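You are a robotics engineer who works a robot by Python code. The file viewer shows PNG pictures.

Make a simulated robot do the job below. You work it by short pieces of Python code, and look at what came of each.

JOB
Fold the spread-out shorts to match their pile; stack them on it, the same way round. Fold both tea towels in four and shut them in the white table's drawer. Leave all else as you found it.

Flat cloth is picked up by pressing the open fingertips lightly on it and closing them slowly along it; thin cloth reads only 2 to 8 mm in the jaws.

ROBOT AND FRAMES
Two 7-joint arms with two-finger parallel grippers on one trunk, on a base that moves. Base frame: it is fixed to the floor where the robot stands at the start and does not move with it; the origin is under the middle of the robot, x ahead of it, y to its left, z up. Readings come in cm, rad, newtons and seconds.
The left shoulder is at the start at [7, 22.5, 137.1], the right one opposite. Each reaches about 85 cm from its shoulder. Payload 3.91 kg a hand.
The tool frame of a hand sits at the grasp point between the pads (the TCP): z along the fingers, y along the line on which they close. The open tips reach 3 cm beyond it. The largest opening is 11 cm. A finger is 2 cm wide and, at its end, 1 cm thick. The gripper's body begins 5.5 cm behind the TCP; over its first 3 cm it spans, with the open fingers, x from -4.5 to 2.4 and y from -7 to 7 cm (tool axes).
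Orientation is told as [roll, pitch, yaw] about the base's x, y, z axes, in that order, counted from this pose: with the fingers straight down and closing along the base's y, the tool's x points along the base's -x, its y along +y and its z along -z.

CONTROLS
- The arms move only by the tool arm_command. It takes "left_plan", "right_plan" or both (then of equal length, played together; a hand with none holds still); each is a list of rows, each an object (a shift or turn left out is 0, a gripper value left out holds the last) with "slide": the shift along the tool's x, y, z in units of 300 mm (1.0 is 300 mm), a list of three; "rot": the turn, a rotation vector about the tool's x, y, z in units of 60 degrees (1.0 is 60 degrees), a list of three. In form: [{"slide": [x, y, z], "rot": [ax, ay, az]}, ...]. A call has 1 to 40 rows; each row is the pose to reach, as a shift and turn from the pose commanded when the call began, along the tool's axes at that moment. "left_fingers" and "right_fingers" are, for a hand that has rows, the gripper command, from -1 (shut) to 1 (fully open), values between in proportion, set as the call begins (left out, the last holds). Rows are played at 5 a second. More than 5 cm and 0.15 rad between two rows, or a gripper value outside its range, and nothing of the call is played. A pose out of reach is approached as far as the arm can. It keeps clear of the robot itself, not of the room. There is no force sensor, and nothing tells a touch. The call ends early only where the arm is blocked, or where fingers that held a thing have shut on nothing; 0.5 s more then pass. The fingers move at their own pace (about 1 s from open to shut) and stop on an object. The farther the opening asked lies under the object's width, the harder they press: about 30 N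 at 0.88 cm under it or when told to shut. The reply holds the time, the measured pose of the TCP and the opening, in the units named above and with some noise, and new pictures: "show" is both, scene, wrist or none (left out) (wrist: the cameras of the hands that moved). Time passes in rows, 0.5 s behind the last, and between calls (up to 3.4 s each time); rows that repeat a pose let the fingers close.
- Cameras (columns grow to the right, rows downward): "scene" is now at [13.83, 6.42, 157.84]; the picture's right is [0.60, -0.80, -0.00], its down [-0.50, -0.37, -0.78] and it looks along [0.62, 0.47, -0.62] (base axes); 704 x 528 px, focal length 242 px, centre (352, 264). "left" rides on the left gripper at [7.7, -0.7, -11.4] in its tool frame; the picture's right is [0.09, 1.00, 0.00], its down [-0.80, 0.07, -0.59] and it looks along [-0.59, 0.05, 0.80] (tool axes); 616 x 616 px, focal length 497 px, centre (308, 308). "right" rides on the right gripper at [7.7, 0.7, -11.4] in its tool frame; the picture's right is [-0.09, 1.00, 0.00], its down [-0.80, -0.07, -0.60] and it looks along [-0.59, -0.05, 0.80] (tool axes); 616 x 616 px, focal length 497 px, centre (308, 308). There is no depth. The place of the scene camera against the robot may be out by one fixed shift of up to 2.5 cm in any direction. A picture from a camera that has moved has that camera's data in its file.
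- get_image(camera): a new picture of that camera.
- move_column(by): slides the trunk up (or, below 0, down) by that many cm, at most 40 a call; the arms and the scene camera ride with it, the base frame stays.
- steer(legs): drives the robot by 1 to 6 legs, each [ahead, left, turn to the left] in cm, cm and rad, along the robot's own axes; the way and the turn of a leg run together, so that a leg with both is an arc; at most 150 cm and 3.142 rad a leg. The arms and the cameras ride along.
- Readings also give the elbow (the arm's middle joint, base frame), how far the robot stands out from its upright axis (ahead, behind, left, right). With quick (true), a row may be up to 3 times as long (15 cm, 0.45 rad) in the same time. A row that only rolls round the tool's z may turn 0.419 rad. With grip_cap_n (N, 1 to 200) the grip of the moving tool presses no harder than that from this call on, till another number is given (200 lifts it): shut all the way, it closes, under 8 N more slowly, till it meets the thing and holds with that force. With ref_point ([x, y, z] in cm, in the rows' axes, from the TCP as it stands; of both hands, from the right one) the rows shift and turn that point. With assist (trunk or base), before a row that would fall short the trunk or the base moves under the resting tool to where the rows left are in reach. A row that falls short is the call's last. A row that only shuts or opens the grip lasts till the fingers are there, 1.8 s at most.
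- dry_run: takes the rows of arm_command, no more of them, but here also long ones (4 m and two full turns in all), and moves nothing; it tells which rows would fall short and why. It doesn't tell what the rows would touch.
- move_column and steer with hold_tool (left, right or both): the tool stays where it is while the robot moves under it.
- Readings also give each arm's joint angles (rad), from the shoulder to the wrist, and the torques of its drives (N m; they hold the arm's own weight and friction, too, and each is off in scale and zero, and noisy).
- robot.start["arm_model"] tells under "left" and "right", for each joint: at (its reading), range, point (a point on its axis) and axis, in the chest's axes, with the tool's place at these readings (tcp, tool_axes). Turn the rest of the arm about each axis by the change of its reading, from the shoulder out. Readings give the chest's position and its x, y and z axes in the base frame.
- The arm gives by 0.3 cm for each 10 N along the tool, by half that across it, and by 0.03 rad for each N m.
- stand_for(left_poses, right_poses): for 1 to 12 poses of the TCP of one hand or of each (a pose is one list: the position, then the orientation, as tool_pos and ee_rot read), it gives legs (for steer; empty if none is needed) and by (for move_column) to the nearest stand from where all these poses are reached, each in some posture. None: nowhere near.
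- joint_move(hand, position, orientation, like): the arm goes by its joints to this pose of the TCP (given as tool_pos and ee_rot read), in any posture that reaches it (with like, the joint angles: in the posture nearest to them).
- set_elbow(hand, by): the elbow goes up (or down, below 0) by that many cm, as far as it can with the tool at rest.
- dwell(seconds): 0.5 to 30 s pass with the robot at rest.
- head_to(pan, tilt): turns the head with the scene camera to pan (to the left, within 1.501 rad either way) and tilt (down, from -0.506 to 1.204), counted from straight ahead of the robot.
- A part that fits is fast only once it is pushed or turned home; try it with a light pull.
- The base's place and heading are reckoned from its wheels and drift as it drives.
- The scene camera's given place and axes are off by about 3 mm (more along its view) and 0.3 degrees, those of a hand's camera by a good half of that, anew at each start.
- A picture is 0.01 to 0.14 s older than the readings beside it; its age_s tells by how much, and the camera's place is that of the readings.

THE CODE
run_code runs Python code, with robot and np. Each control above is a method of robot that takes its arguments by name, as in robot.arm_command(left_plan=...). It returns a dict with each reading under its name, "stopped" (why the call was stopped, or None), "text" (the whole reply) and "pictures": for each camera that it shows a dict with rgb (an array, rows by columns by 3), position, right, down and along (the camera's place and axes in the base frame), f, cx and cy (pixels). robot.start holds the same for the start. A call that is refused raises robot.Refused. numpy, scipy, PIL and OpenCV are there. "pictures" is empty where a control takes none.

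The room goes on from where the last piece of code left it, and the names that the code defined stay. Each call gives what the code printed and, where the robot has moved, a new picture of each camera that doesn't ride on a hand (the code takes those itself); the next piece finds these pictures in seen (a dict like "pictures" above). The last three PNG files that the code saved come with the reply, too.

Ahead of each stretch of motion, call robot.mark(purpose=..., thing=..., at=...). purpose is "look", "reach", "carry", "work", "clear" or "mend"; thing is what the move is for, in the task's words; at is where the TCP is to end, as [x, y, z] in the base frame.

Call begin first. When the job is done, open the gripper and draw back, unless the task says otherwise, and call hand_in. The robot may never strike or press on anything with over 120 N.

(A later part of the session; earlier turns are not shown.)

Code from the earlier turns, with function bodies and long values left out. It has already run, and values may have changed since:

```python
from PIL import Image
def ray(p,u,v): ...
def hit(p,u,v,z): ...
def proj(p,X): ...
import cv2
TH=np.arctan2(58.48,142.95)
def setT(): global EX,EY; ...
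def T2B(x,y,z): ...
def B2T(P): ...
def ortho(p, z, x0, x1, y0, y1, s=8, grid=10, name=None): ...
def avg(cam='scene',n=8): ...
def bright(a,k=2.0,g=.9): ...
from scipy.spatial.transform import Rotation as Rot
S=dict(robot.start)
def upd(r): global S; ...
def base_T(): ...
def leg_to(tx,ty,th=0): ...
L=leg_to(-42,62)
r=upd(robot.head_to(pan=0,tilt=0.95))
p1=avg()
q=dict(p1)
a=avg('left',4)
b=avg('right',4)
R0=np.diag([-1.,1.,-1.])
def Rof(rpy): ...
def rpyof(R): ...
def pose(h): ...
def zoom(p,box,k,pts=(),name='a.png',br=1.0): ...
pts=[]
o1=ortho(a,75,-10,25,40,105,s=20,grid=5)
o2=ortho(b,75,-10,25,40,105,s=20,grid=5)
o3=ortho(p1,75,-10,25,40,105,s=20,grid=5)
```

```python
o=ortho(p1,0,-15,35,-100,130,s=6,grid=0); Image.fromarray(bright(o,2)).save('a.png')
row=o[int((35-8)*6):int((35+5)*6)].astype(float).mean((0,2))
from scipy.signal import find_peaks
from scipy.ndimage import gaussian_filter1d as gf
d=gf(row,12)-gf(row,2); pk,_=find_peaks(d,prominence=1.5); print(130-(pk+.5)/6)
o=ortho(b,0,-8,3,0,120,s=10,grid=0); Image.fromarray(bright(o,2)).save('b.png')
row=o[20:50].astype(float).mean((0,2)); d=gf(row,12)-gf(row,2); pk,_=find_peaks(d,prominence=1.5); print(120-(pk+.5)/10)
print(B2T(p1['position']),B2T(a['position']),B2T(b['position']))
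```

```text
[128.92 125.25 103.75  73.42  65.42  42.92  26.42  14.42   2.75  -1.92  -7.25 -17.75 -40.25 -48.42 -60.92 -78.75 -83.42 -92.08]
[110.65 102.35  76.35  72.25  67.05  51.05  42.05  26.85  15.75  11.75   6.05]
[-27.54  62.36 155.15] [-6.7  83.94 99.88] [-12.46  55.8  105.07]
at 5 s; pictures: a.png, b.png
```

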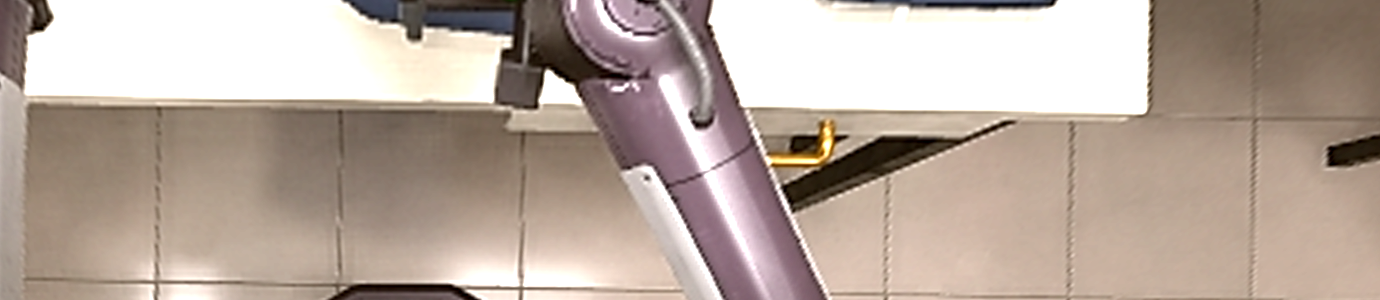

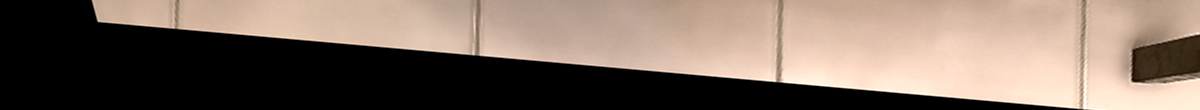

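```python
OFF=np.array([-0.8,-0.55,-1.1])
def fix(p):
    q=dict(p); h=S['robot x, y, heading'][2]
    q['position']=np.array(p['position'])+Rot.from_euler('z',h).apply(OFF); return q
def scene(n=6): return fix(avg('scene',n))
ZT=79.3
ps=fix(p1)
c=[hit(ps,*q,ZT) for q in [(76.5,342.5),(547.5,350.5),(479.5,193),(178,190)]]
d=c[0]-c[1]; TH=np.arctan2(-d[0],d[1]); TO=c[1][:2]; setT()
print(TH,TO,[B2T(x) for x in c],base_T())
q=dict(ps); q['rgb']=bright(ps['rgb'],1.4)
_=ortho(q,ZT,-10,80,-10,155,s=9,name='a.png')
AM=robot.start['arm_model']
def fk(h,qv,full=False):
    m=AM[h]; R=np.eye(3); t=np.zeros(3); pts=[];axs=[]
    for i in range(7):
        a_=np.array(m['axis'][i]);a_=a_/np.linalg.norm(a_); p_=np.array(m['point'][i])
        pts.append(R@p_+t); axs.append(R@a_)
        Ri=Rot.from_rotvec(a_*(qv[i]-m['at'][i])).as_matrix()
        t=R@(p_-Ri@p_)+t; R=R@Ri
    P=R@np.array(m['tcp'])+t; Rt=R@np.array(m['tool_axes']).T
    return (P,Rt,np.array(pts),np.array(axs)) if full else (P,Rt)
def ik(h,P,R,q0,it=150):
    qv=np.array(q0,float); rg=np.array(AM[h]['range'])
    for i in range(it):
        p_,r_,pts,axs=fk(h,qv,True)
        e=np.r_[P-p_,20*Rot.from_matrix(R@r_.T).as_rotvec()]
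        if np.linalg.norm(e)<.02: break
        J=np.vstack([np.cross(axs,p_-pts).T,20*axs.T])
        n=np.linalg.norm(e); e2=e*min(1,6/n)
        for k in range(3):
            dq=J.T@np.linalg.solve(J@J.T+1.0*np.eye(6),e2)
            bad=((qv+dq<rg[:,0]+.03)&(dq<0))|((qv+dq>rg[:,1]-.03)&(dq>0))
            if not bad.any(): break
            J[:,bad]=0
        qv=np.clip(qv+dq,rg[:,0]+.02,rg[:,1]-.02)
    return qv,np.linalg.norm(e)
def RT(yaw=0,tilt=0,roll=0,side=0):
    # table-frame tool rotation: yaw about vertical, tilt = fingers swing forward, side = fingers swing left, roll about fingers (deg)
    return Rot.from_euler('z',yaw,degrees=True).as_matrix()@Rot.from_euler('y',-tilt,degrees=True).as_matrix()@Rot.from_euler('x',side,degrees=True).as_matrix()@Rot.from_euler('z',roll,degrees=True).as_matrix()@R0
for zc in (100,110,120,130,137):
  out=[]
  for tilt in (0,20,35,50):
    best=0
    for x in np.arange(45,100,1.):
        R=RT(0,tilt); P=np.array([x,22,ZT-zc])-R[:,2]*3
        qv,e=ik('left',P,R,AM['left']['at'],60)
        if e<.1: best=x
        elif best: break
    out.append(best)
  print(zc,out)
```

```text
0.3714154057906781 [102.54 -14.24] [array([ -0.  , 144.21,  79.3 ]), array([ 0. ,  0. , 79.3]), array([74.19, -0.92, 79.3 ]), array([ 73.95, 145.08,  79.3 ])] [-35.03  59.01   0.02]
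100 [np.float64(72.0), np.float64(80.0), np.float64(85.0), np.float64(89.0)]
110 [np.float64(72.0), np.float64(79.0), np.float64(84.0), np.float64(87.0)]
120 [np.float64(70.0), np.float64(77.0), np.float64(81.0), np.float64(84.0)]
130 [np.float64(66.0), np.float64(73.0), np.float64(76.0), np.float64(78.0)]
137 [np.float64(62.0), np.float64(69.0), np.float64(72.0), np.float64(73.0)]
at 5 s; pictures: a.png
```

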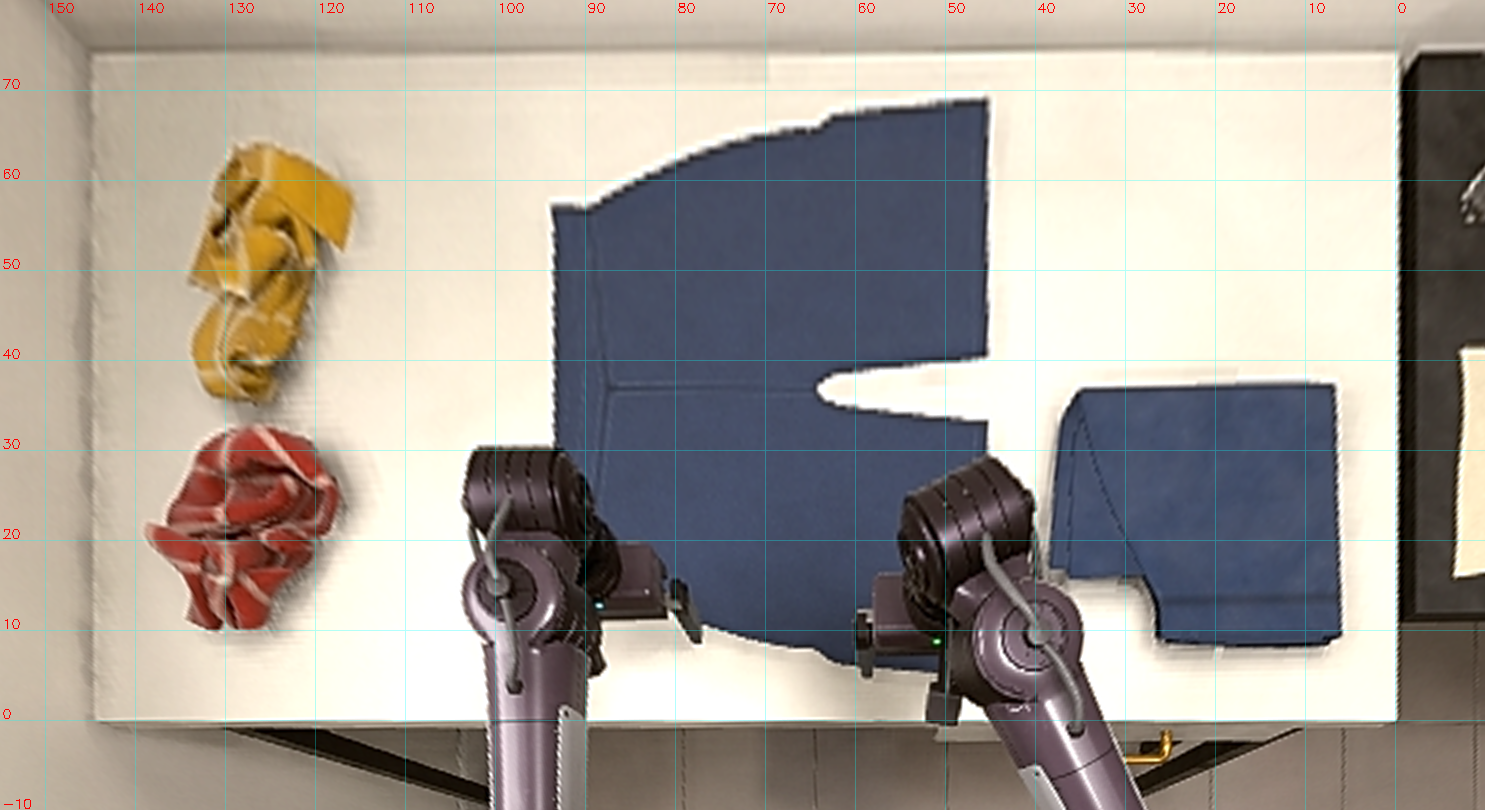

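```python
from scipy.spatial.transform import Slerp
from scipy.interpolate import CubicSpline, PchipInterpolator
def RZ(): return Rot.from_euler('z',TH).as_matrix()
CMD={}
def sync(*hs):
    for h in (hs or ('left','right')): CMD[h]=pose(h)
sync()
def tipT(h,cmd=False):
    P,R=CMD[h] if cmd else pose(h)
    return B2T(P+3*R[:,2]),RZ().T@R
def toB(tip,Rt):
    R=RZ()@Rt; return T2B(*tip)-3*R[:,2],R
def rows_of(h,poses,ref=None):
    P0,Rr=ref or CMD[h]
    return [{'slide':(Rr.T@(P-P0)/30).tolist(),'rot':(Rot.from_matrix(Rr.T@R).as_rotvec()/np.radians(60)).tolist()} for P,R in poses]
def make(wps,v=3.5,w=0.13,n=None,ease=True,lin=False):
    """wps: {hand:[(tip,Rt or None),...]} same number of way points per hand; returns {hand:[(P,R)...]}"""
    hs=list(wps); W={}
    for h in hs:
        t,R=tipT(h,True); L=[(t,R)]
        for a_,b_ in wps[h]: L.append((np.array(a_,float),L[-1][1] if b_ is None else b_))
        W[h]=L
    m=len(W[hs[0]]); seg=np.zeros(m-1)
    for h in hs:
        for i in range(m-1):
            A,B=W[h][i],W[h][i+1]
            seg[i]=max(seg[i],np.linalg.norm(B[0]-A[0])/v,Rot.from_matrix(A[1].T@B[1]).magnitude()/w,1e-3)
    s=np.r_[0,np.cumsum(seg)]
    N=n or max(1,int(np.ceil(s[-1]*(1.2 if ease else 1))))
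    while True:
        u=np.arange(1,N+1)/N
        if ease and N>3:
            k=min(.3,3/N); tt=np.linspace(0,1,1001); sp=np.minimum(1,np.minimum(tt,1-tt)/k+.15); cs=np.r_[0,np.cumsum(sp[1:]+sp[:-1])]; u=np.interp(u,tt,cs/cs[-1])
        out={};ok=True
        for h in hs:
            X=np.array([a_ for a_,_ in W[h]])
            ss=np.clip(u*s[-1],0,s[-1])
            Pp=np.array([np.interp(ss,s,X[:,j]) for j in range(3)]).T if (lin or m==2) else PchipInterpolator(s,X)(ss)
            Rr=Slerp(s,Rot.from_matrix([b_ for _,b_ in W[h]]))(ss).as_matrix()
            out[h]=[toB(a_,b_) for a_,b_ in zip(Pp,Rr)]
            L=[CMD[h]]+out[h]
            for A,B in zip(L[:-1],L[1:]):
                if np.linalg.norm(A[0]-B[0])>4.9 or Rot.from_matrix(A[1].T@B[1]).magnitude()>.147: ok=False
        if ok: return out
        N+=1
def gval(cm): return float(np.clip(cm/5.5-1,-1,1))
def state():
    for h in('left','right'):
        t,R=tipT(h); c,_=tipT(h,True)
        print(h,'tip',t,'err',t-c,'z',R[:,2],'y',R[:,1],'gap',S[h+'_finger_gap'],'q',np.array(S[h+'_joint angles']),'tq',np.array(S[h+'_joint torques']))
    print('base',base_T(),'chest z',S['chest position'][2],'t',S['clock'])
def dry(pl):
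    kw={}
    for h in pl:
        L=pl[h]
        if len(L)>40: L=[L[i] for i in np.linspace(0,len(L)-1,40).round().astype(int)]
        kw[h+'_plan']=rows_of(h,L)
    r=robot.dry_run(**kw); print(r['text']); return r
def play(pl,lg=None,rg=None,show=None,pr=True,**kw):
    N=len(next(iter(pl.values()))); i=0
    while i<N:
        k=dict(kw); j=min(N,i+40)
        for h in pl: k[h+'_plan']=rows_of(h,pl[h][i:j])
        if i==0:
            if lg is not None: k['left_fingers']=gval(lg)
            if rg is not None: k['right_fingers']=gval(rg)
        r=upd(robot.arm_command(**k))
        for h in pl: CMD[h]=pl[h][j-1]
        bad=[h for h in pl if np.linalg.norm(pose(h)[0]-CMD[h][0])>1.5]
        if r.get('stopped') or bad:
            print('!!',bad,r['text']); sync(*(bad or pl.keys())); state(); return False
        i=j
    if pr: state()
    return True
def hold(hs,n=1): return {h:[CMD[h]]*n for h in hs}
def mark(purpose,thing,tip): robot.mark(purpose=purpose,thing=thing,at=(T2B(*tip)+[0,0,3]).tolist())
o1=ortho(a,79.6,-3,22,40,100,s=22,grid=5); o2=ortho(b,79.6,-3,22,40,100,s=22,grid=5)
Image.fromarray(np.hstack([o1[:,:600],o2[:,600:]])).save('a.png')
state()
pl=make({'left':[((20.5,91,86),RT(-90))],'right':[((8.3,48,86),RT(90))]}); print(len(pl['left'])); _=dry(pl)
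pl=make({'left':[((20.5,91,86),RT(-90)),((20.5,91,79.5),None),((5,91,92),None),((20,91,102),None)],'right':[((8.3,48,86),RT(90)),((8.3,48,79.5),None),((-7,48,92),None),((15,48,108),None)]}); _=dry(pl)
```

```text
left tip [ 6.79 82.14 85.39] err [0. 0. 0.] z [-0. -0. -1.] y [-0.02  1.    0.  ] gap 11.0 q [-0.09  0.   -0.    1.73 -0.02 -1.64  0.02] tq [ 8.24  0.07  0.17  7.64 -0.01  0.09 -0.08]
right tip [ 1.49 52.56 90.7 ] err [0. 0. 0.] z [-0. -0. -1.] y [-0.02  1.   -0.  ] gap 11.0 q [-0.12  0.07 -0.49  1.93  0.04 -1.78  0.45] tq [ 2.83 -2.44  0.1   7.81  0.   -0.07  0.04]
base [-35.03  59.01   0.02] chest z 137.07 t 5.2
15
right hand would fall short: row 4, 5, 6, 7, 8, 9, 10, 11, 12, 13, 14, 15 (row 4: the arm would meet the robot's body; short by 0.4 cm and 0.052 rad; another posture of the arm reaches the last pose; with assist the robot looks for a place from which the rows are in reach)
right hand would fall short: row 4, 5, 6, 7, 8, 9, 10, 11, 12, 13, 14, 15, 16, 17, 18, 19, 20, 21, 22, 23, 24, 25, 26, 27, 28, 29, 30, 31, 32, 33, 34 (row 4: the arm would meet the robot's body; short by 0.9 cm and 0.105 rad; another posture of the arm reaches the last pose; with assist the robot looks for a place from which the rows are in reach)
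at 5 s; pictures: scene, a.png
```

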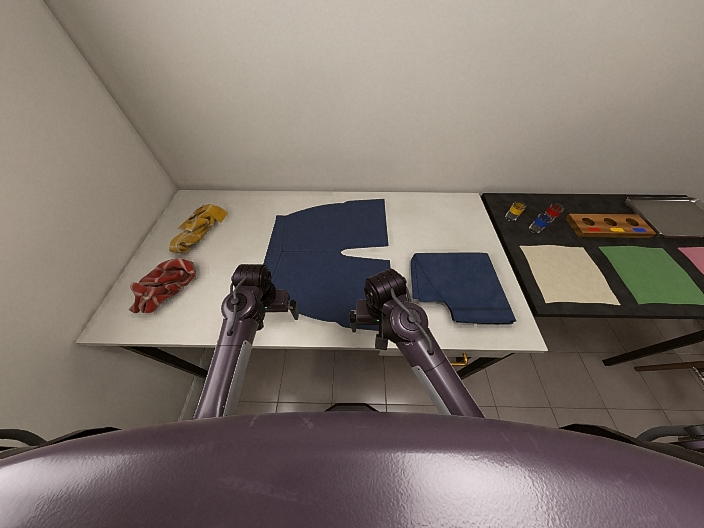

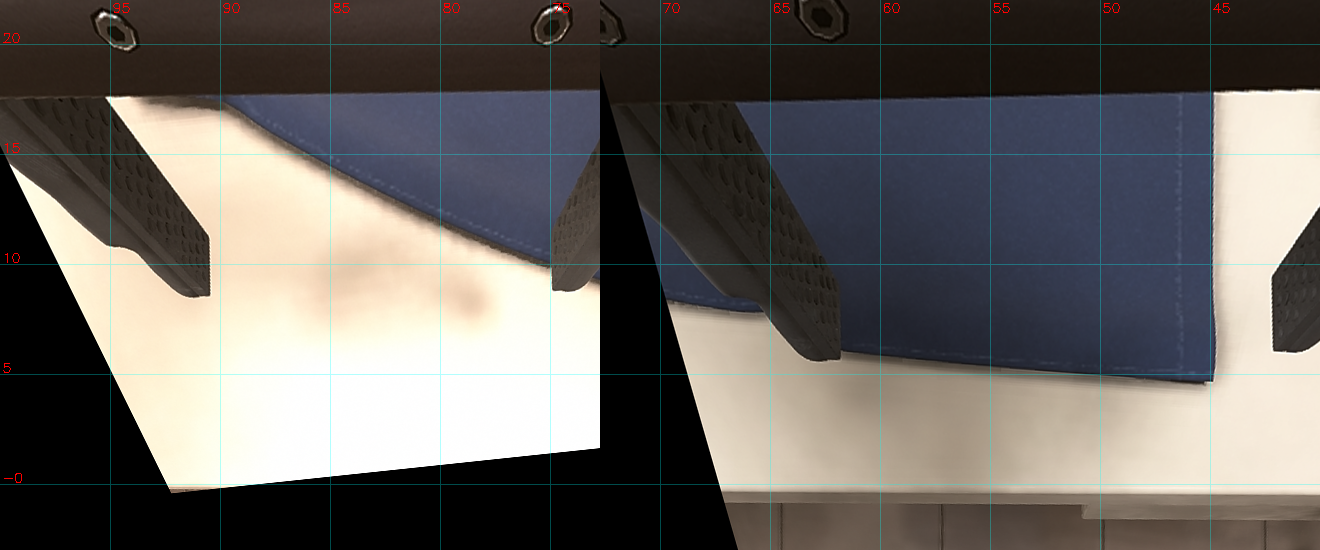

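```python
for dy in (0,10):
  for yl,yr in((-90,90),(90,-90)):
    print(dy,yl,yr)
    pl=make({'left':[((20.5,91-dy,86),RT(yl)),((20.5,91-dy,79.5),None),((5,91-dy,92),None),((20,91-dy,102),None)],'right':[((8.3,48-dy,86),RT(yr)),((8.3,48-dy,79.5),None),((-7,48-dy,92),None),((15,48-dy,108),None)]}); _=dry(pl)
r=robot.dry_run(right_plan=rows_of('right',[toB((8.3,38,86),RT(0)),toB((8.3,38,86),RT(90))])); print(r)
```

```text
0 -90 90
right hand would fall short: row 4, 5, 6, 7, 8, 9, 10, 11, 12, 13, 14, 15, 16, 17, 18, 19, 20, 21, 22, 23, 24, 25, 26, 27, 28, 29, 30, 31, 32, 33, 34 (row 4: the arm would meet the robot's body; short by 0.9 cm and 0.105 rad; another posture of the arm reaches the last pose; with assist the robot looks for a place from which the rows are in reach)
0 90 -90
left hand would fall short: row 31 (row 31: joint 6 at its end (1 is at the shoulder); short by 2.0 cm and 0.0 rad; another posture of the arm reaches the last pose; with assist the robot looks for a place from which the rows are in reach)
right hand would fall short: row 28, 29, 30, 31, 32, 33, 34 (row 28: joint 6 at its end (1 is at the shoulder); short by 0.5 cm and 0.0 rad; another posture of the arm reaches the last pose; with assist the robot looks for a place from which the rows are in reach)
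10 -90 90
left hand would fall short: row 30, 31, 32 (row 30: joint 6 at its end (1 is at the shoulder); short by 1.0 cm and 0.0 rad; another posture of the arm reaches the last pose; with assist the robot looks for a place from which the rows are in reach)
right hand would fall short: row 3, 4, 5, 6, 7, 8, 9, 10, 11, 12, 13, 14, 15, 16, 17, 18, 19, 20, 21, 22, 23, 24, 25, 26, 27, 28, 29, 30, 31, 32, 33, 34 (row 3: the arm would meet the robot's body; short by 0.7 cm and 0.035 rad; another posture of the arm reaches the last pose; with assist the robot looks for a place from which the rows are in reach)
10 90 -90
left hand would fall short: row 30, 31, 32 (row 30: joint 6 at its end (1 is at the shoulder); short by 1.0 cm and 0.0 rad; another posture of the arm reaches the last pose; with assist the robot looks for a place from which the rows are in reach)
right hand would fall short: row 29, 30, 31, 32, 33, 34 (row 29: joint 6 at its end (1 is at the shoulder); short by 2.8 cm and 0.0 rad; another posture of the arm reaches the last pose; with assist the robot looks for a place from which the rows are in reach)
{'stopped': None, 'text': "right hand would fall short: row 2 (row 2: the arm would meet the robot's body; short by 0.0 cm and 1.326 rad; another posture of the arm reaches the last pose; with assist the robot looks for a place from which the rows are in reach)", 'right hand would fall short': "row 2 (row 2: the arm would meet the robot's body; short by 0.0 cm and 1.326 rad; another posture of the arm reaches the last pose; with assist the robot looks for a place from which the rows are in reach)", 'pictures': {}}
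at 5 s; pictures: scene
```

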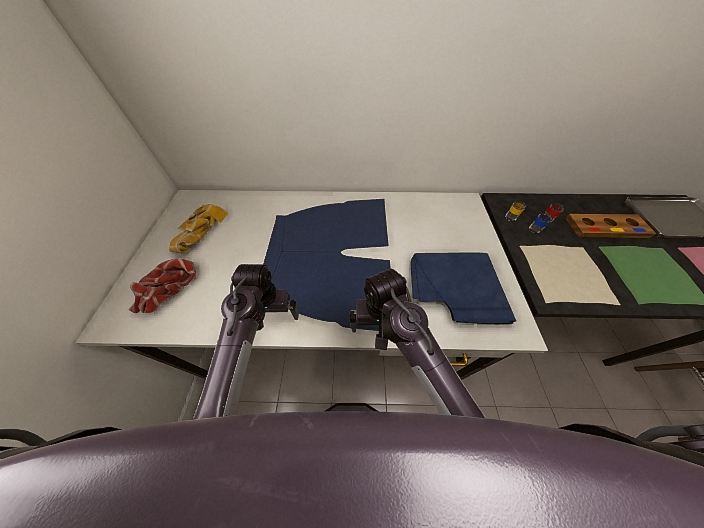

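```python
def drs(pl):
    kw={}
    for h in pl:
        L=pl[h]
        if len(L)>40: L=[L[i] for i in np.linspace(0,len(L)-1,40).round().astype(int)]
        kw[h+'_plan']=rows_of(h,L)
    return robot.dry_run(**kw)['text'][:330]
for pos,t in [((8.3,38,86),0),((8.3,48,83),0),((8.3,48,80),0),((15,48,86),0),((8.3,48,86),15),((8.3,28,86),0),((20,38,86),0)]:
    r=robot.dry_run(right_plan=rows_of('right',[toB(pos,RT(0,t)),toB(pos,RT(0,t,90))])); print(pos,t,r['text'][:150])
for pos,t in [((6.8,82,86),0),((8.3,70,86),0)]:
  for s_ in(-90,90):
    r=robot.dry_run(left_plan=rows_of('left',[toB(pos,RT(0,t)),toB(pos,RT(0,t,s_))])); print('L',s_,pos,t,r['text'][:150])
```

```text
(8.3, 38, 86) 0 right hand would fall short: row 2 (row 2: the arm would meet the robot's body; short by 0.0 cm and 1.326 rad; another posture of the arm reaches the 
(8.3, 48, 83) 0 every row is in reach
(8.3, 48, 80) 0 every row is in reach
(15, 48, 86) 0 every row is in reach
(8.3, 48, 86) 15 every row is in reach
(8.3, 28, 86) 0 right hand would fall short: row 1, 2 (row 1: the arm would meet the robot's body; short by 9.3 cm and 0.0 rad; another posture of the arm reaches the
(20, 38, 86) 0 every row is in reach
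L -90 (6.8, 82, 86) 0 every row is in reach
L 90 (6.8, 82, 86) 0 every row is in reach
L -90 (8.3, 70, 86) 0 left hand would fall short: row 2 (row 2: the arm would meet the robot's body; short by 0.0 cm and 0.908 rad; another posture of the arm reaches the l
L 90 (8.3, 70, 86) 0 every row is in reach
at 5 s; pictures: scene
```

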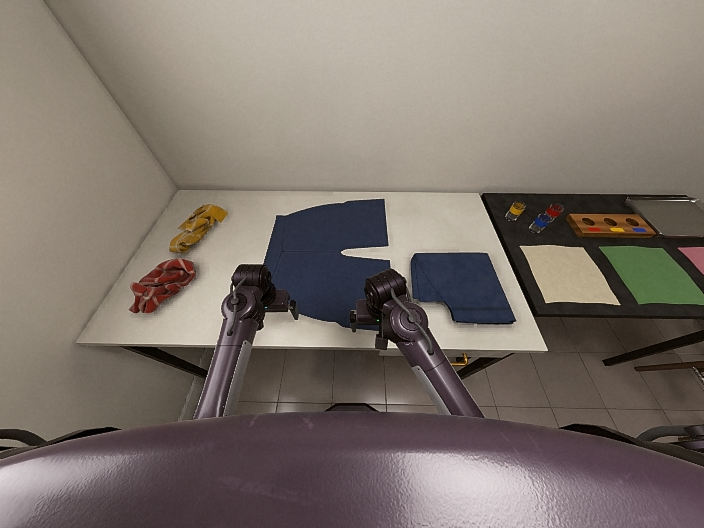

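```python
a0,b0=a,b
pl=make({'left':[((14,87,86),RT(0,6,-45)),((20.7,91,84.5),RT(0,0,-90))],'right':[((6,50,87),RT(0,14,35)),((8.3,48,84.5),RT(0,0,90))]})
t=drs(pl); print(t)
if t.startswith('every'):
    mark('reach','near corners of the shorts',(8.3,48,79.6))
    play(pl,lg=5,rg=5)
    a=avg('left',4);b=avg('right',4)
    Image.fromarray(np.hstack([a['rgb'],b['rgb']])).save('c.png')
```

```text
every row is in reach
left tip [20.62 90.89 84.58] err [-0.08 -0.11  0.08] z [ 0. -0. -1.] y [1. 0. 0.] gap 4.98 q [ 0.47  0.16  0.17  1.   -0.73 -1.47 -1.09] tq [15.11  3.66  1.29  7.32  0.    0.01 -0.04]
right tip [ 8.19 47.91 84.5 ] err [-0.11 -0.09  0.  ] z [-0. -0. -1.] y [-1. -0.  0.] gap 5.04 q [ 0.04 -0.04 -0.11  1.57 -0.78 -1.62 -0.67] tq [ 4.44 -1.91 -0.06  7.63 -0.06 -0.02  0.  ]
base [-35.03  59.01   0.02] chest z 137.07 t 9.7
at 10 s; pictures: scene, c.png
```

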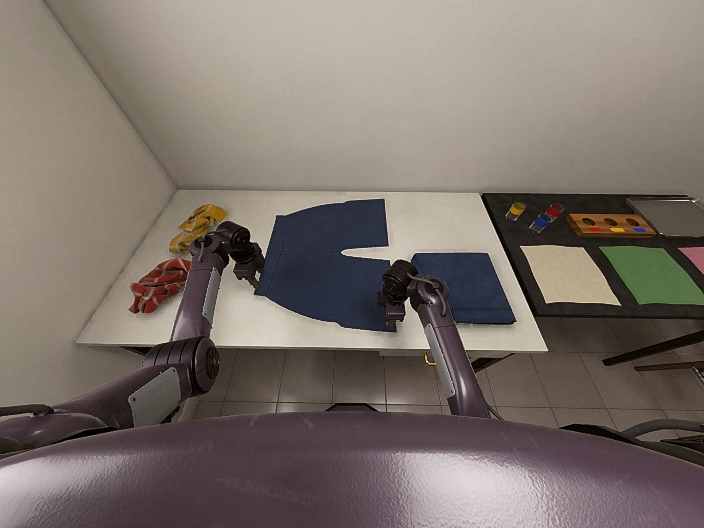

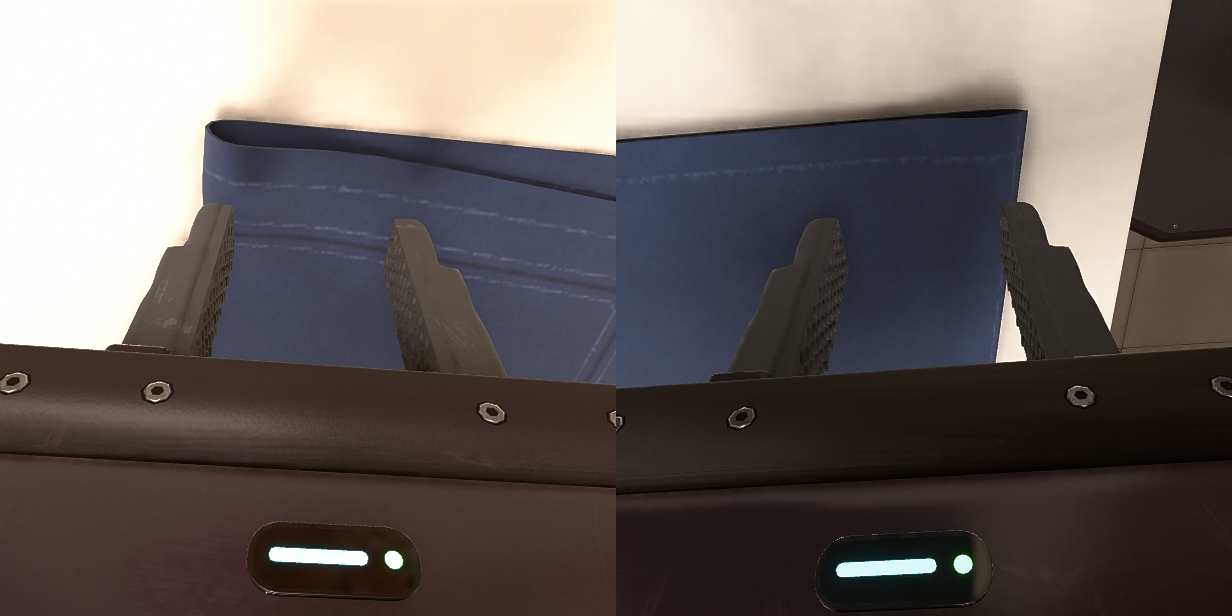

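```python
def tri(*obs):
    A=np.zeros((3,3));B=np.zeros(3)
    for p,u,v in obs:
        d=ray(p,u,v); d/=np.linalg.norm(d); M=np.eye(3)-np.outer(d,d); A+=M; B+=M@np.array(p['position'])
    X=np.linalg.solve(A,B); return B2T(X),[np.round(proj(p,X)-[u,v],1) for p,u,v in obs]
print(tri((b0,174,201),(b,411.5,110)))
for z in(78.5,79,79.5,80): print(z,B2T(hit(b0,100,105.5,z)),B2T(hit(b0,600,72,z)),B2T(hit(b,555,0,z)),B2T(hit(b,498,345,z)))
p2=scene(); 
print(tri((p2,254.5,294),(a,205,125)))
o1=ortho(a,80,10,35,80,100,s=30,grid=1); o2=ortho(b,79.6,-3,22,40,60,s=30,grid=1)
Image.fromarray(np.hstack([o1,o2])).save('a.png')
z1=zoom(b0,(150,180,210,230),10,name=None,br=1.5); z2=zoom(b,(370,90,430,140),10,name=None,br=1.5)
Image.fromarray(np.hstack([z1,z2])).save('b.png')
q=dict(p2); q['rgb']=bright(p2['rgb'],1.4)
_=ortho(q,ZT+.3,-5,80,-5,110,s=12,name='c.png')
```

```text
(array([ 4.29, 45.3 , 80.62]), [array([0.5, 0.3]), array([ 0.6, -0.7])])
78.5 [-0.25 42.04 78.5 ] [-0.04 67.07 78.5 ] [-0.93 42.62 78.5 ] [-1.19 58.57 78.5 ]
79 [-0.36 42.25 79.  ] [-0.16 66.8  79.  ] [-0.72 42.56 79.  ] [-0.97 58.12 79.  ]
79.5 [-0.48 42.46 79.5 ] [-0.27 66.54 79.5 ] [-0.51 42.5  79.5 ] [-0.76 57.67 79.5 ]
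80 [-0.59 42.67 80.  ] [-0.39 66.28 80.  ] [-0.31 42.45 80.  ] [-0.54 57.22 80.  ]
(array([16.82, 92.91, 80.9 ]), [array([-0.4,  0.3]), array([3.3, 3.4])])
at 10 s; pictures: a.png, b.png, c.png
```

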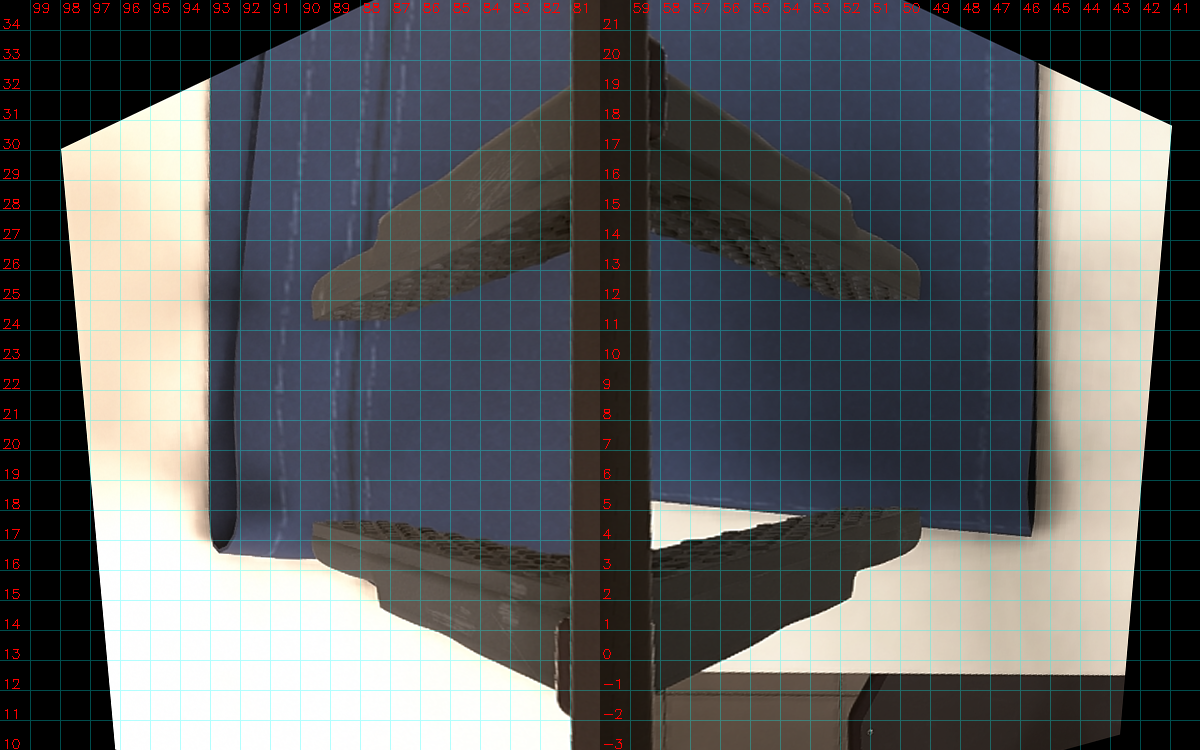

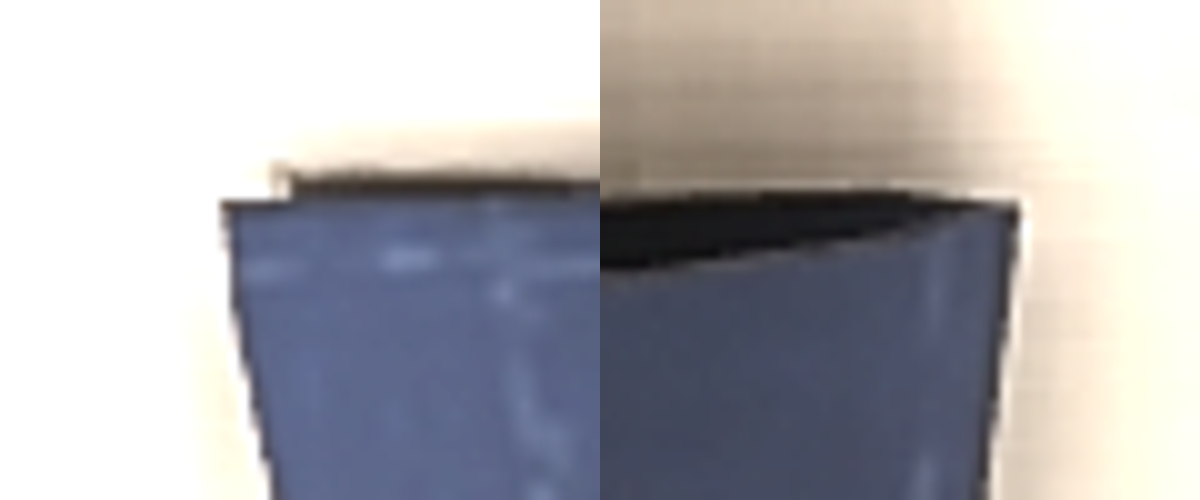

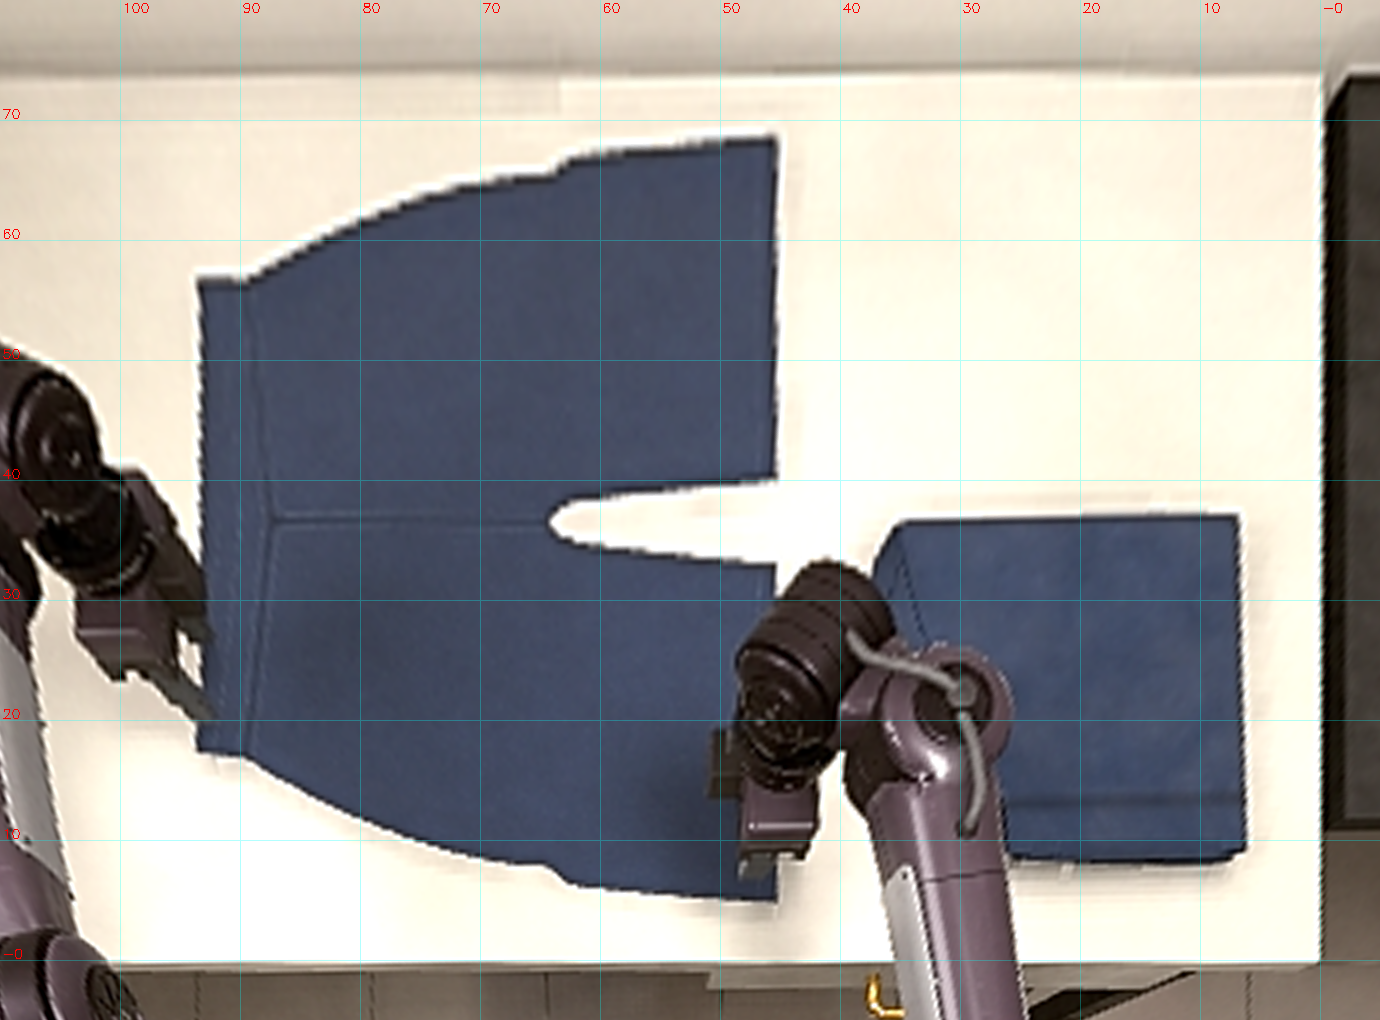

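```python
def fz(h,t0):
    qv=S[h+'_joint angles']; p_,r_,pts,axs=fk(h,qv,True)
    Jz=np.cross(axs,(p_+3*r_[:,2]-pts)/100)[:,2]; d=np.array(S[h+'_joint torques'])-t0
    wgt=np.array([1/.35,1/.35,1/.25,1/.15,1/.06,1/.06,1/.06])**2
    return -float((wgt*Jz)@d/((wgt*Jz)@Jz))
def tq(): return {h:np.array(S[h+'_joint torques']) for h in('left','right')}
mark('reach','near corners of the shorts',(6.3,48,79.8))
play(make({'left':[((18.8,90.7,82.5),None),((18.6,90.7,80.6),None)],'right':[((6.6,48,82.5),None),((6.4,48,80.6),None)]},v=1.6))
T0=tq(); e0={h:(tipT(h)[0]-tipT(h,True)[0])[2] for h in T0}
play(make({'left':[((18.6,90.7,80.0),None)],'right':[((6.4,48,80.0),None)]},n=2))
print([(h,fz(h,T0[h])) for h in T0])
a=avg('left',2);b=avg('right',2)
Image.fromarray(np.hstack([a['rgb'],b['rgb']])).save('c.png')
```

```text
left tip [18.41 90.67 80.65] err [-0.19 -0.03  0.05] z [ 0. -0. -1.] y [1. 0. 0.] gap 4.98 q [ 0.41  0.19  0.11  0.98 -0.7  -1.36 -1.08] tq [13.96  3.47  1.81  7.28 -0.08 -0.01 -0.04]
right tip [ 6.24 47.9  80.59] err [-0.16 -0.1  -0.01] z [-0. -0. -1.] y [-1. -0.  0.] gap 5.04 q [ 0.01  0.06 -0.21  1.52 -0.73 -1.49 -0.61] tq [ 4.08 -1.4   0.73  7.9  -0.1  -0.04  0.04]
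base [-35.03  59.01   0.02] chest z 137.07 t 11.0
left tip [18.52 90.61 80.33] err [-0.08 -0.09  0.33] z [ 0.01 -0.   -1.  ] y [1. 0. 0.] gap 4.96 q [ 0.41  0.2   0.09  0.96 -0.68 -1.34 -1.08] tq [13.54  3.78  0.72  5.89  0.03  0.28 -0.14]
right tip [ 6.26 47.95 80.22] err [-0.14 -0.05  0.22] z [ 0.  0. -1.] y [-1. -0. -0.] gap 5.04 q [ 0.01  0.07 -0.23  1.5  -0.72 -1.46 -0.61] tq [ 3.76 -0.98 -0.08  6.08 -0.02  0.13  0.04]
base [-35.03  59.01   0.02] chest z 137.09 t 11.7
[('left', 3.323028942197842), ('right', 4.669024095159989)]
at 12 s; pictures: scene, c.png
```

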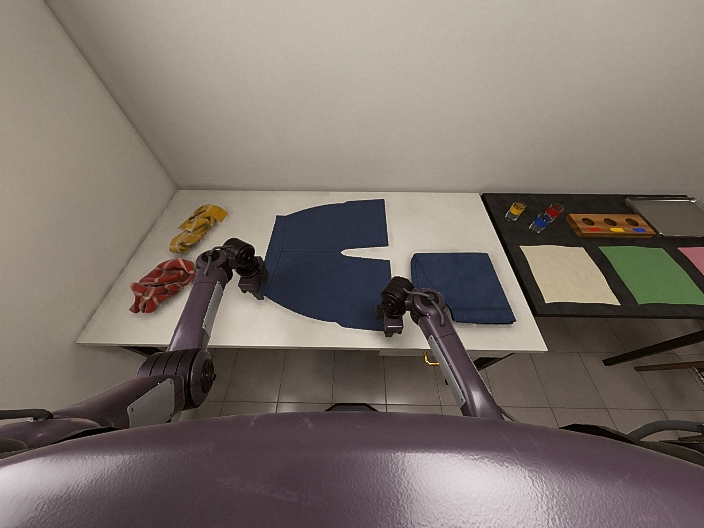

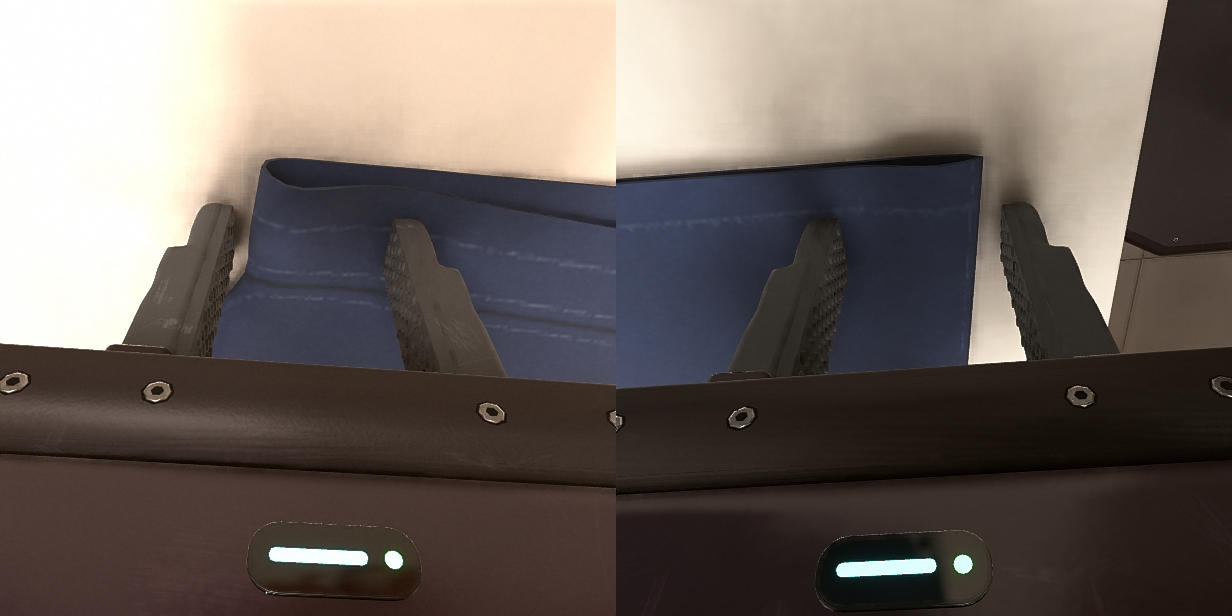

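```python
ZT=80.0
B=('left','right')
def hands(name='c.png',n=2,br=1.0):
    global a,b
    a=avg('left',n);b=avg('right',n)
    im=np.hstack([a['rgb'],b['rgb']])
    Image.fromarray(im if br==1 else bright(im,br)).save(name)
play(hold(B,1),lg=0,rg=0,grip_cap_n=7)
hands()
```

```text
left tip [18.56 90.56 80.33] err [-0.04 -0.14  0.33] z [ 0.01  0.   -1.  ] y [ 1.   -0.    0.01] gap 1.0 q [ 0.41  0.2   0.09  0.97 -0.68 -1.34 -1.08] tq [12.17  4.15  1.56  5.62  0.17 -0.04 -0.06]
right tip [ 6.4  48.04 80.27] err [0.   0.04 0.27] z [ 0.    0.01 -1.  ] y [-1. -0. -0.] gap 0.56 q [ 0.01  0.07 -0.22  1.5  -0.73 -1.46 -0.61] tq [ 2.3  -0.34  0.58  5.09 -0.17 -0.55  0.02]
base [-35.03  59.01   0.02] chest z 137.08 t 15.4
at 15 s; pictures: scene, c.png
```

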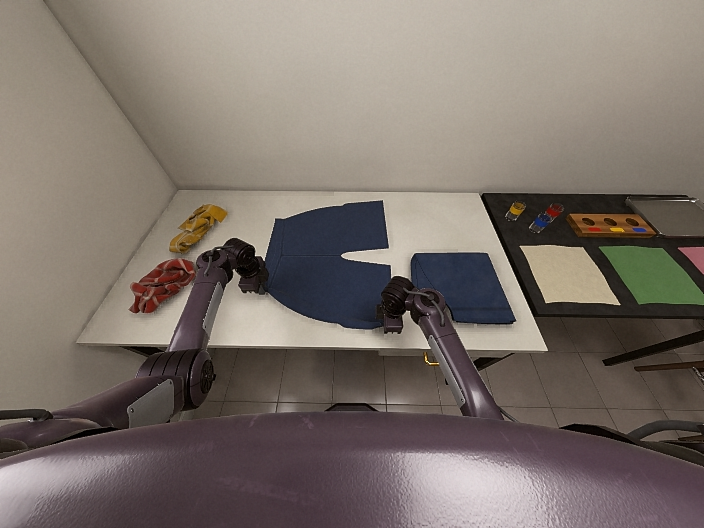

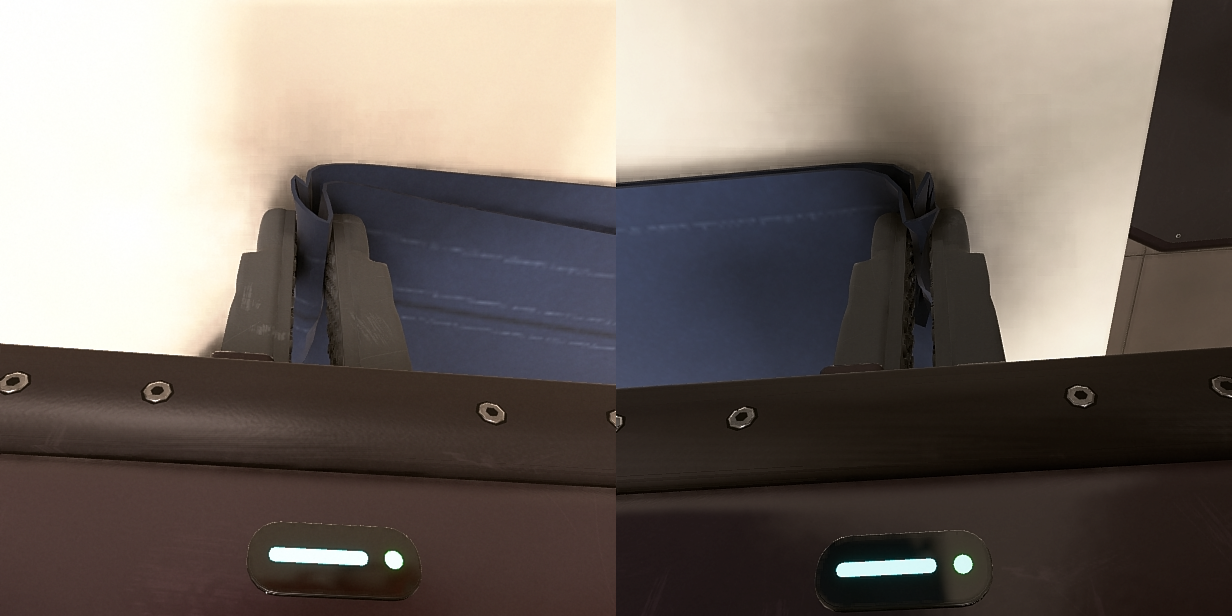

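```python
pl=make({'left':[((16,90.7,82),None),((5,90.7,85),RT(0,8,-90))],'right':[((3.8,48,82),None),((-7,48,86.5),RT(0,8,90))]},v=2.5)
t=drs(pl); print(t)
if t.startswith('every'):
    mark('work','fold the shorts lengthwise',(49,48,81))
    play(pl,lg=0,rg=0,grip_cap_n=25)
    hands()
    p=scene(); 
def top(p=None,z=80.3,box=(-5,76,-5,110),s=12,name='a.png',br=1.4,grid=5):
    q=dict(p or scene()); q['rgb']=bright(q['rgb'],br); ortho(q,z,*box,s=s,name=name,grid=grid)
top()
```

```text
every row is in reach
left tip [ 4.85 90.51 85.07] err [-0.15 -0.19  0.07] z [ 0.13 -0.   -0.99] y [0.99 0.   0.13] gap 0.46 q [-0.11 -0.02  0.43  1.74 -1.01 -1.46 -1.  ] tq [ 7.58  2.86  0.97  8.07  0.13  0.02 -0.14]
right tip [-7.15 47.93 86.54] err [-0.15 -0.07  0.04] z [ 0.14  0.   -0.99] y [-0.99 -0.   -0.14] gap 0.38 q [-0.41  0.38 -0.4   2.12 -0.69 -1.44 -0.33] tq [-0.52  0.88  1.24  7.79  0.1  -0.39  0.07]
base [-35.03  59.01   0.02] chest z 137.07 t 17.5
at 18 s; pictures: scene, c.png, a.png
```

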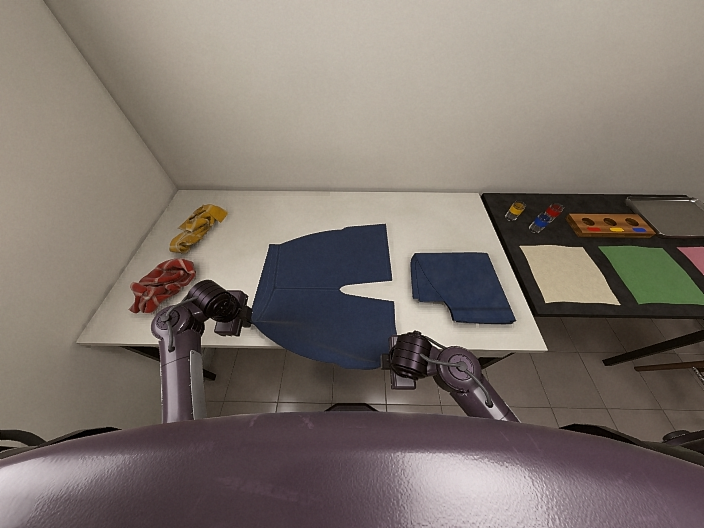

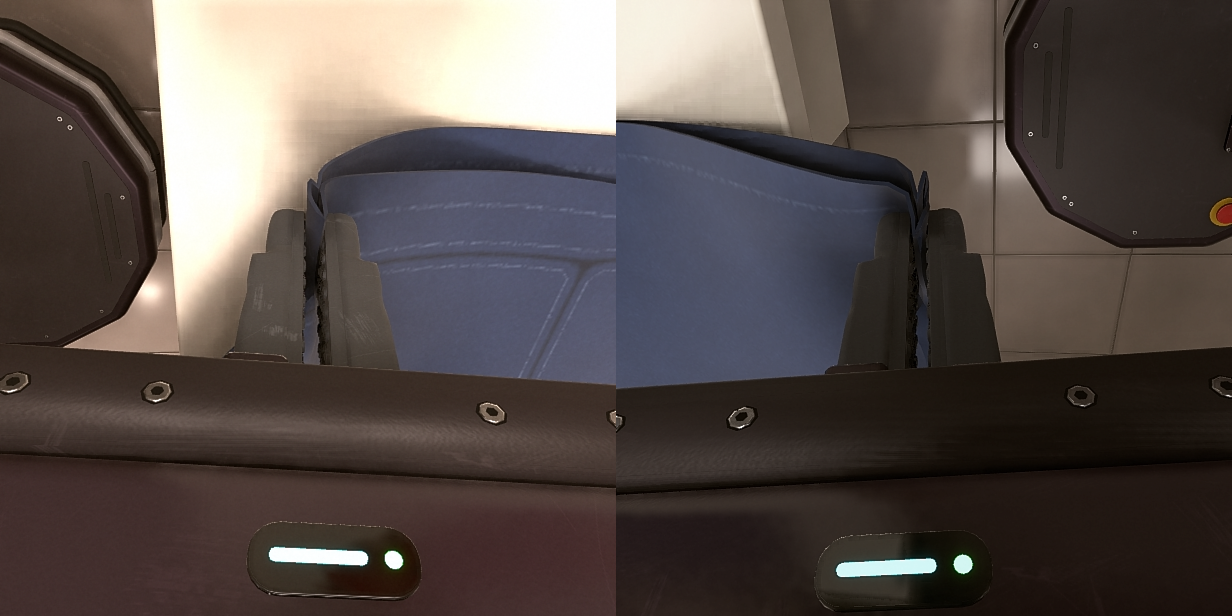

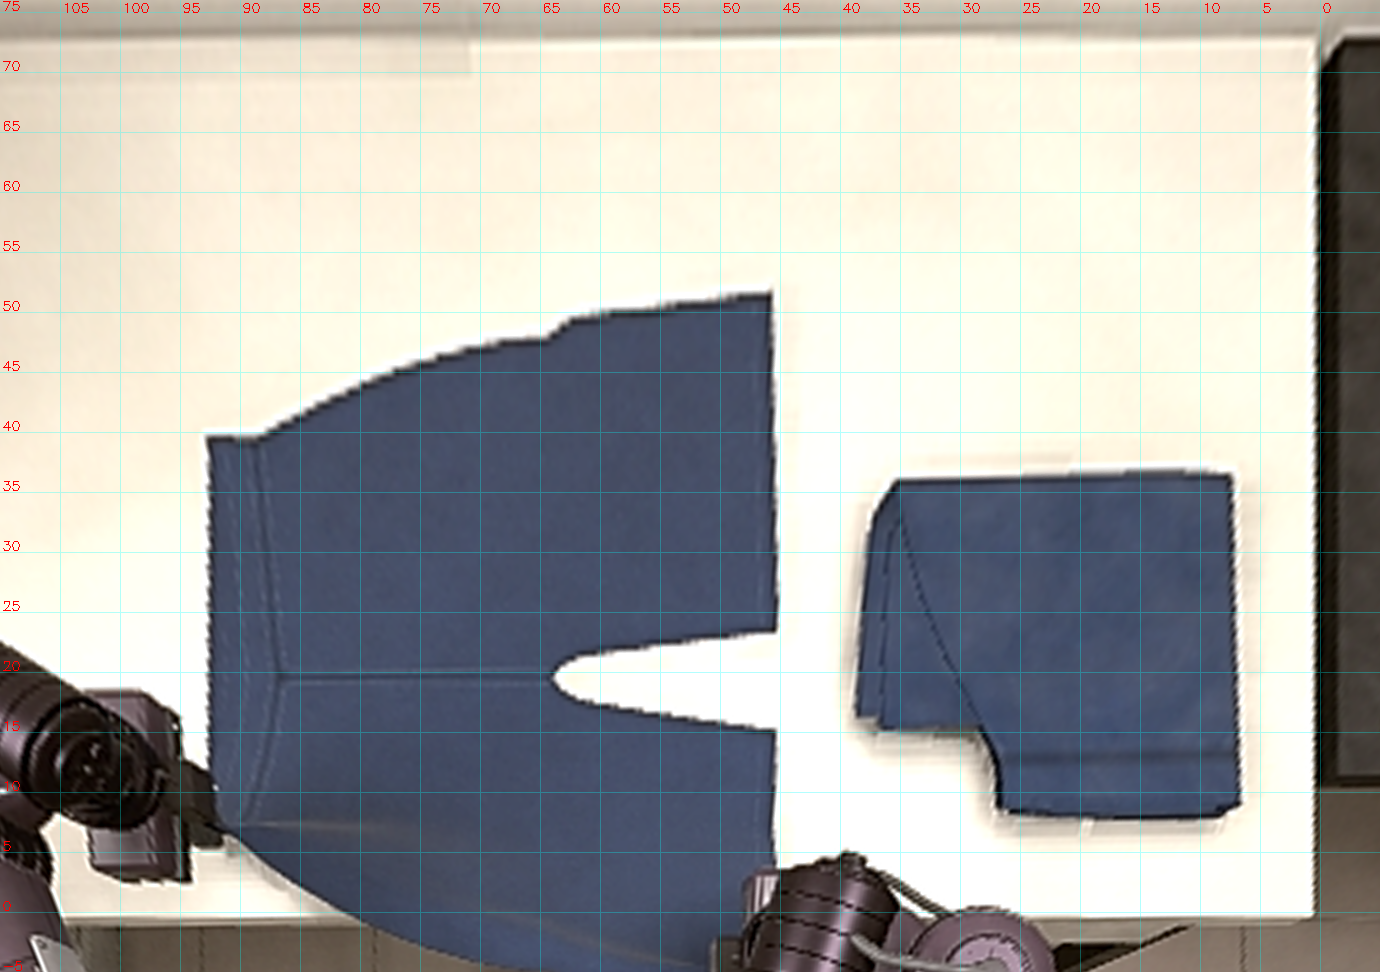

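```python
pl=make({'left':[((7.5,90.6,88.5),RT(0,6,-90)),((13,90.5,91.5),RT(0,4,-90))],'right':[((1,48.2,95),RT(0,10,90)),((18,48.4,100),RT(0,4,90))]},v=3)
t=drs(pl); print(t)
if t.startswith('every') and play(pl):
    L=leg_to(-19,base_T()[1],base_T()[2]); L=[16,0.0,0.0]
    r=upd(robot.steer(legs=[[16,-0.3,0]])); sync(); state(); print(S['stands out'])
    hands(); top()
```

```text
every row is in reach
left tip [12.81 90.41 91.57] err [-0.19 -0.09  0.07] z [ 0.07 -0.   -1.  ] y [1.   0.   0.07] gap 0.46 q [ 0.24 -0.12  0.52  1.61 -0.99 -1.79 -1.11] tq [11.76  2.94 -2.03  6.99  0.06  0.1  -0.09]
right tip [ 17.88  48.3  100.08] err [-0.12 -0.1   0.08] z [ 0.07  0.   -1.  ] y [-1.    0.   -0.07] gap 0.38 q [ 0.32 -0.15 -0.1   1.65 -0.34 -1.93 -1.09] tq [ 7.51 -2.02 -0.89  7.78 -0.08  0.07  0.06]
base [-35.03  59.01   0.02] chest z 137.04 t 20.6
left tip [29.12 90.4  91.56] err [0. 0. 0.] z [ 0.07 -0.   -1.  ] y [1.   0.   0.07] gap 0.46 q [ 0.24 -0.12  0.51  1.6  -0.99 -1.78 -1.11] tq [11.28  1.75 -1.37  7.5  -0.09 -0.01 -0.11]
right tip [ 34.07  48.39 100.03] err [0. 0. 0.] z [ 0.07  0.   -1.  ] y [-1.    0.   -0.07] gap 0.38 q [ 0.32 -0.1  -0.19  1.66 -0.13 -1.92 -1.22] tq [ 7.29 -1.79 -0.39  7.84 -0.02 -0.07  0.06]
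base [-19.27  59.02   0.02] chest z 137.13 t 23.7
[58.0, 26.0, 41.0, 28.0]
at 24 s; pictures: scene, c.png, a.png
```

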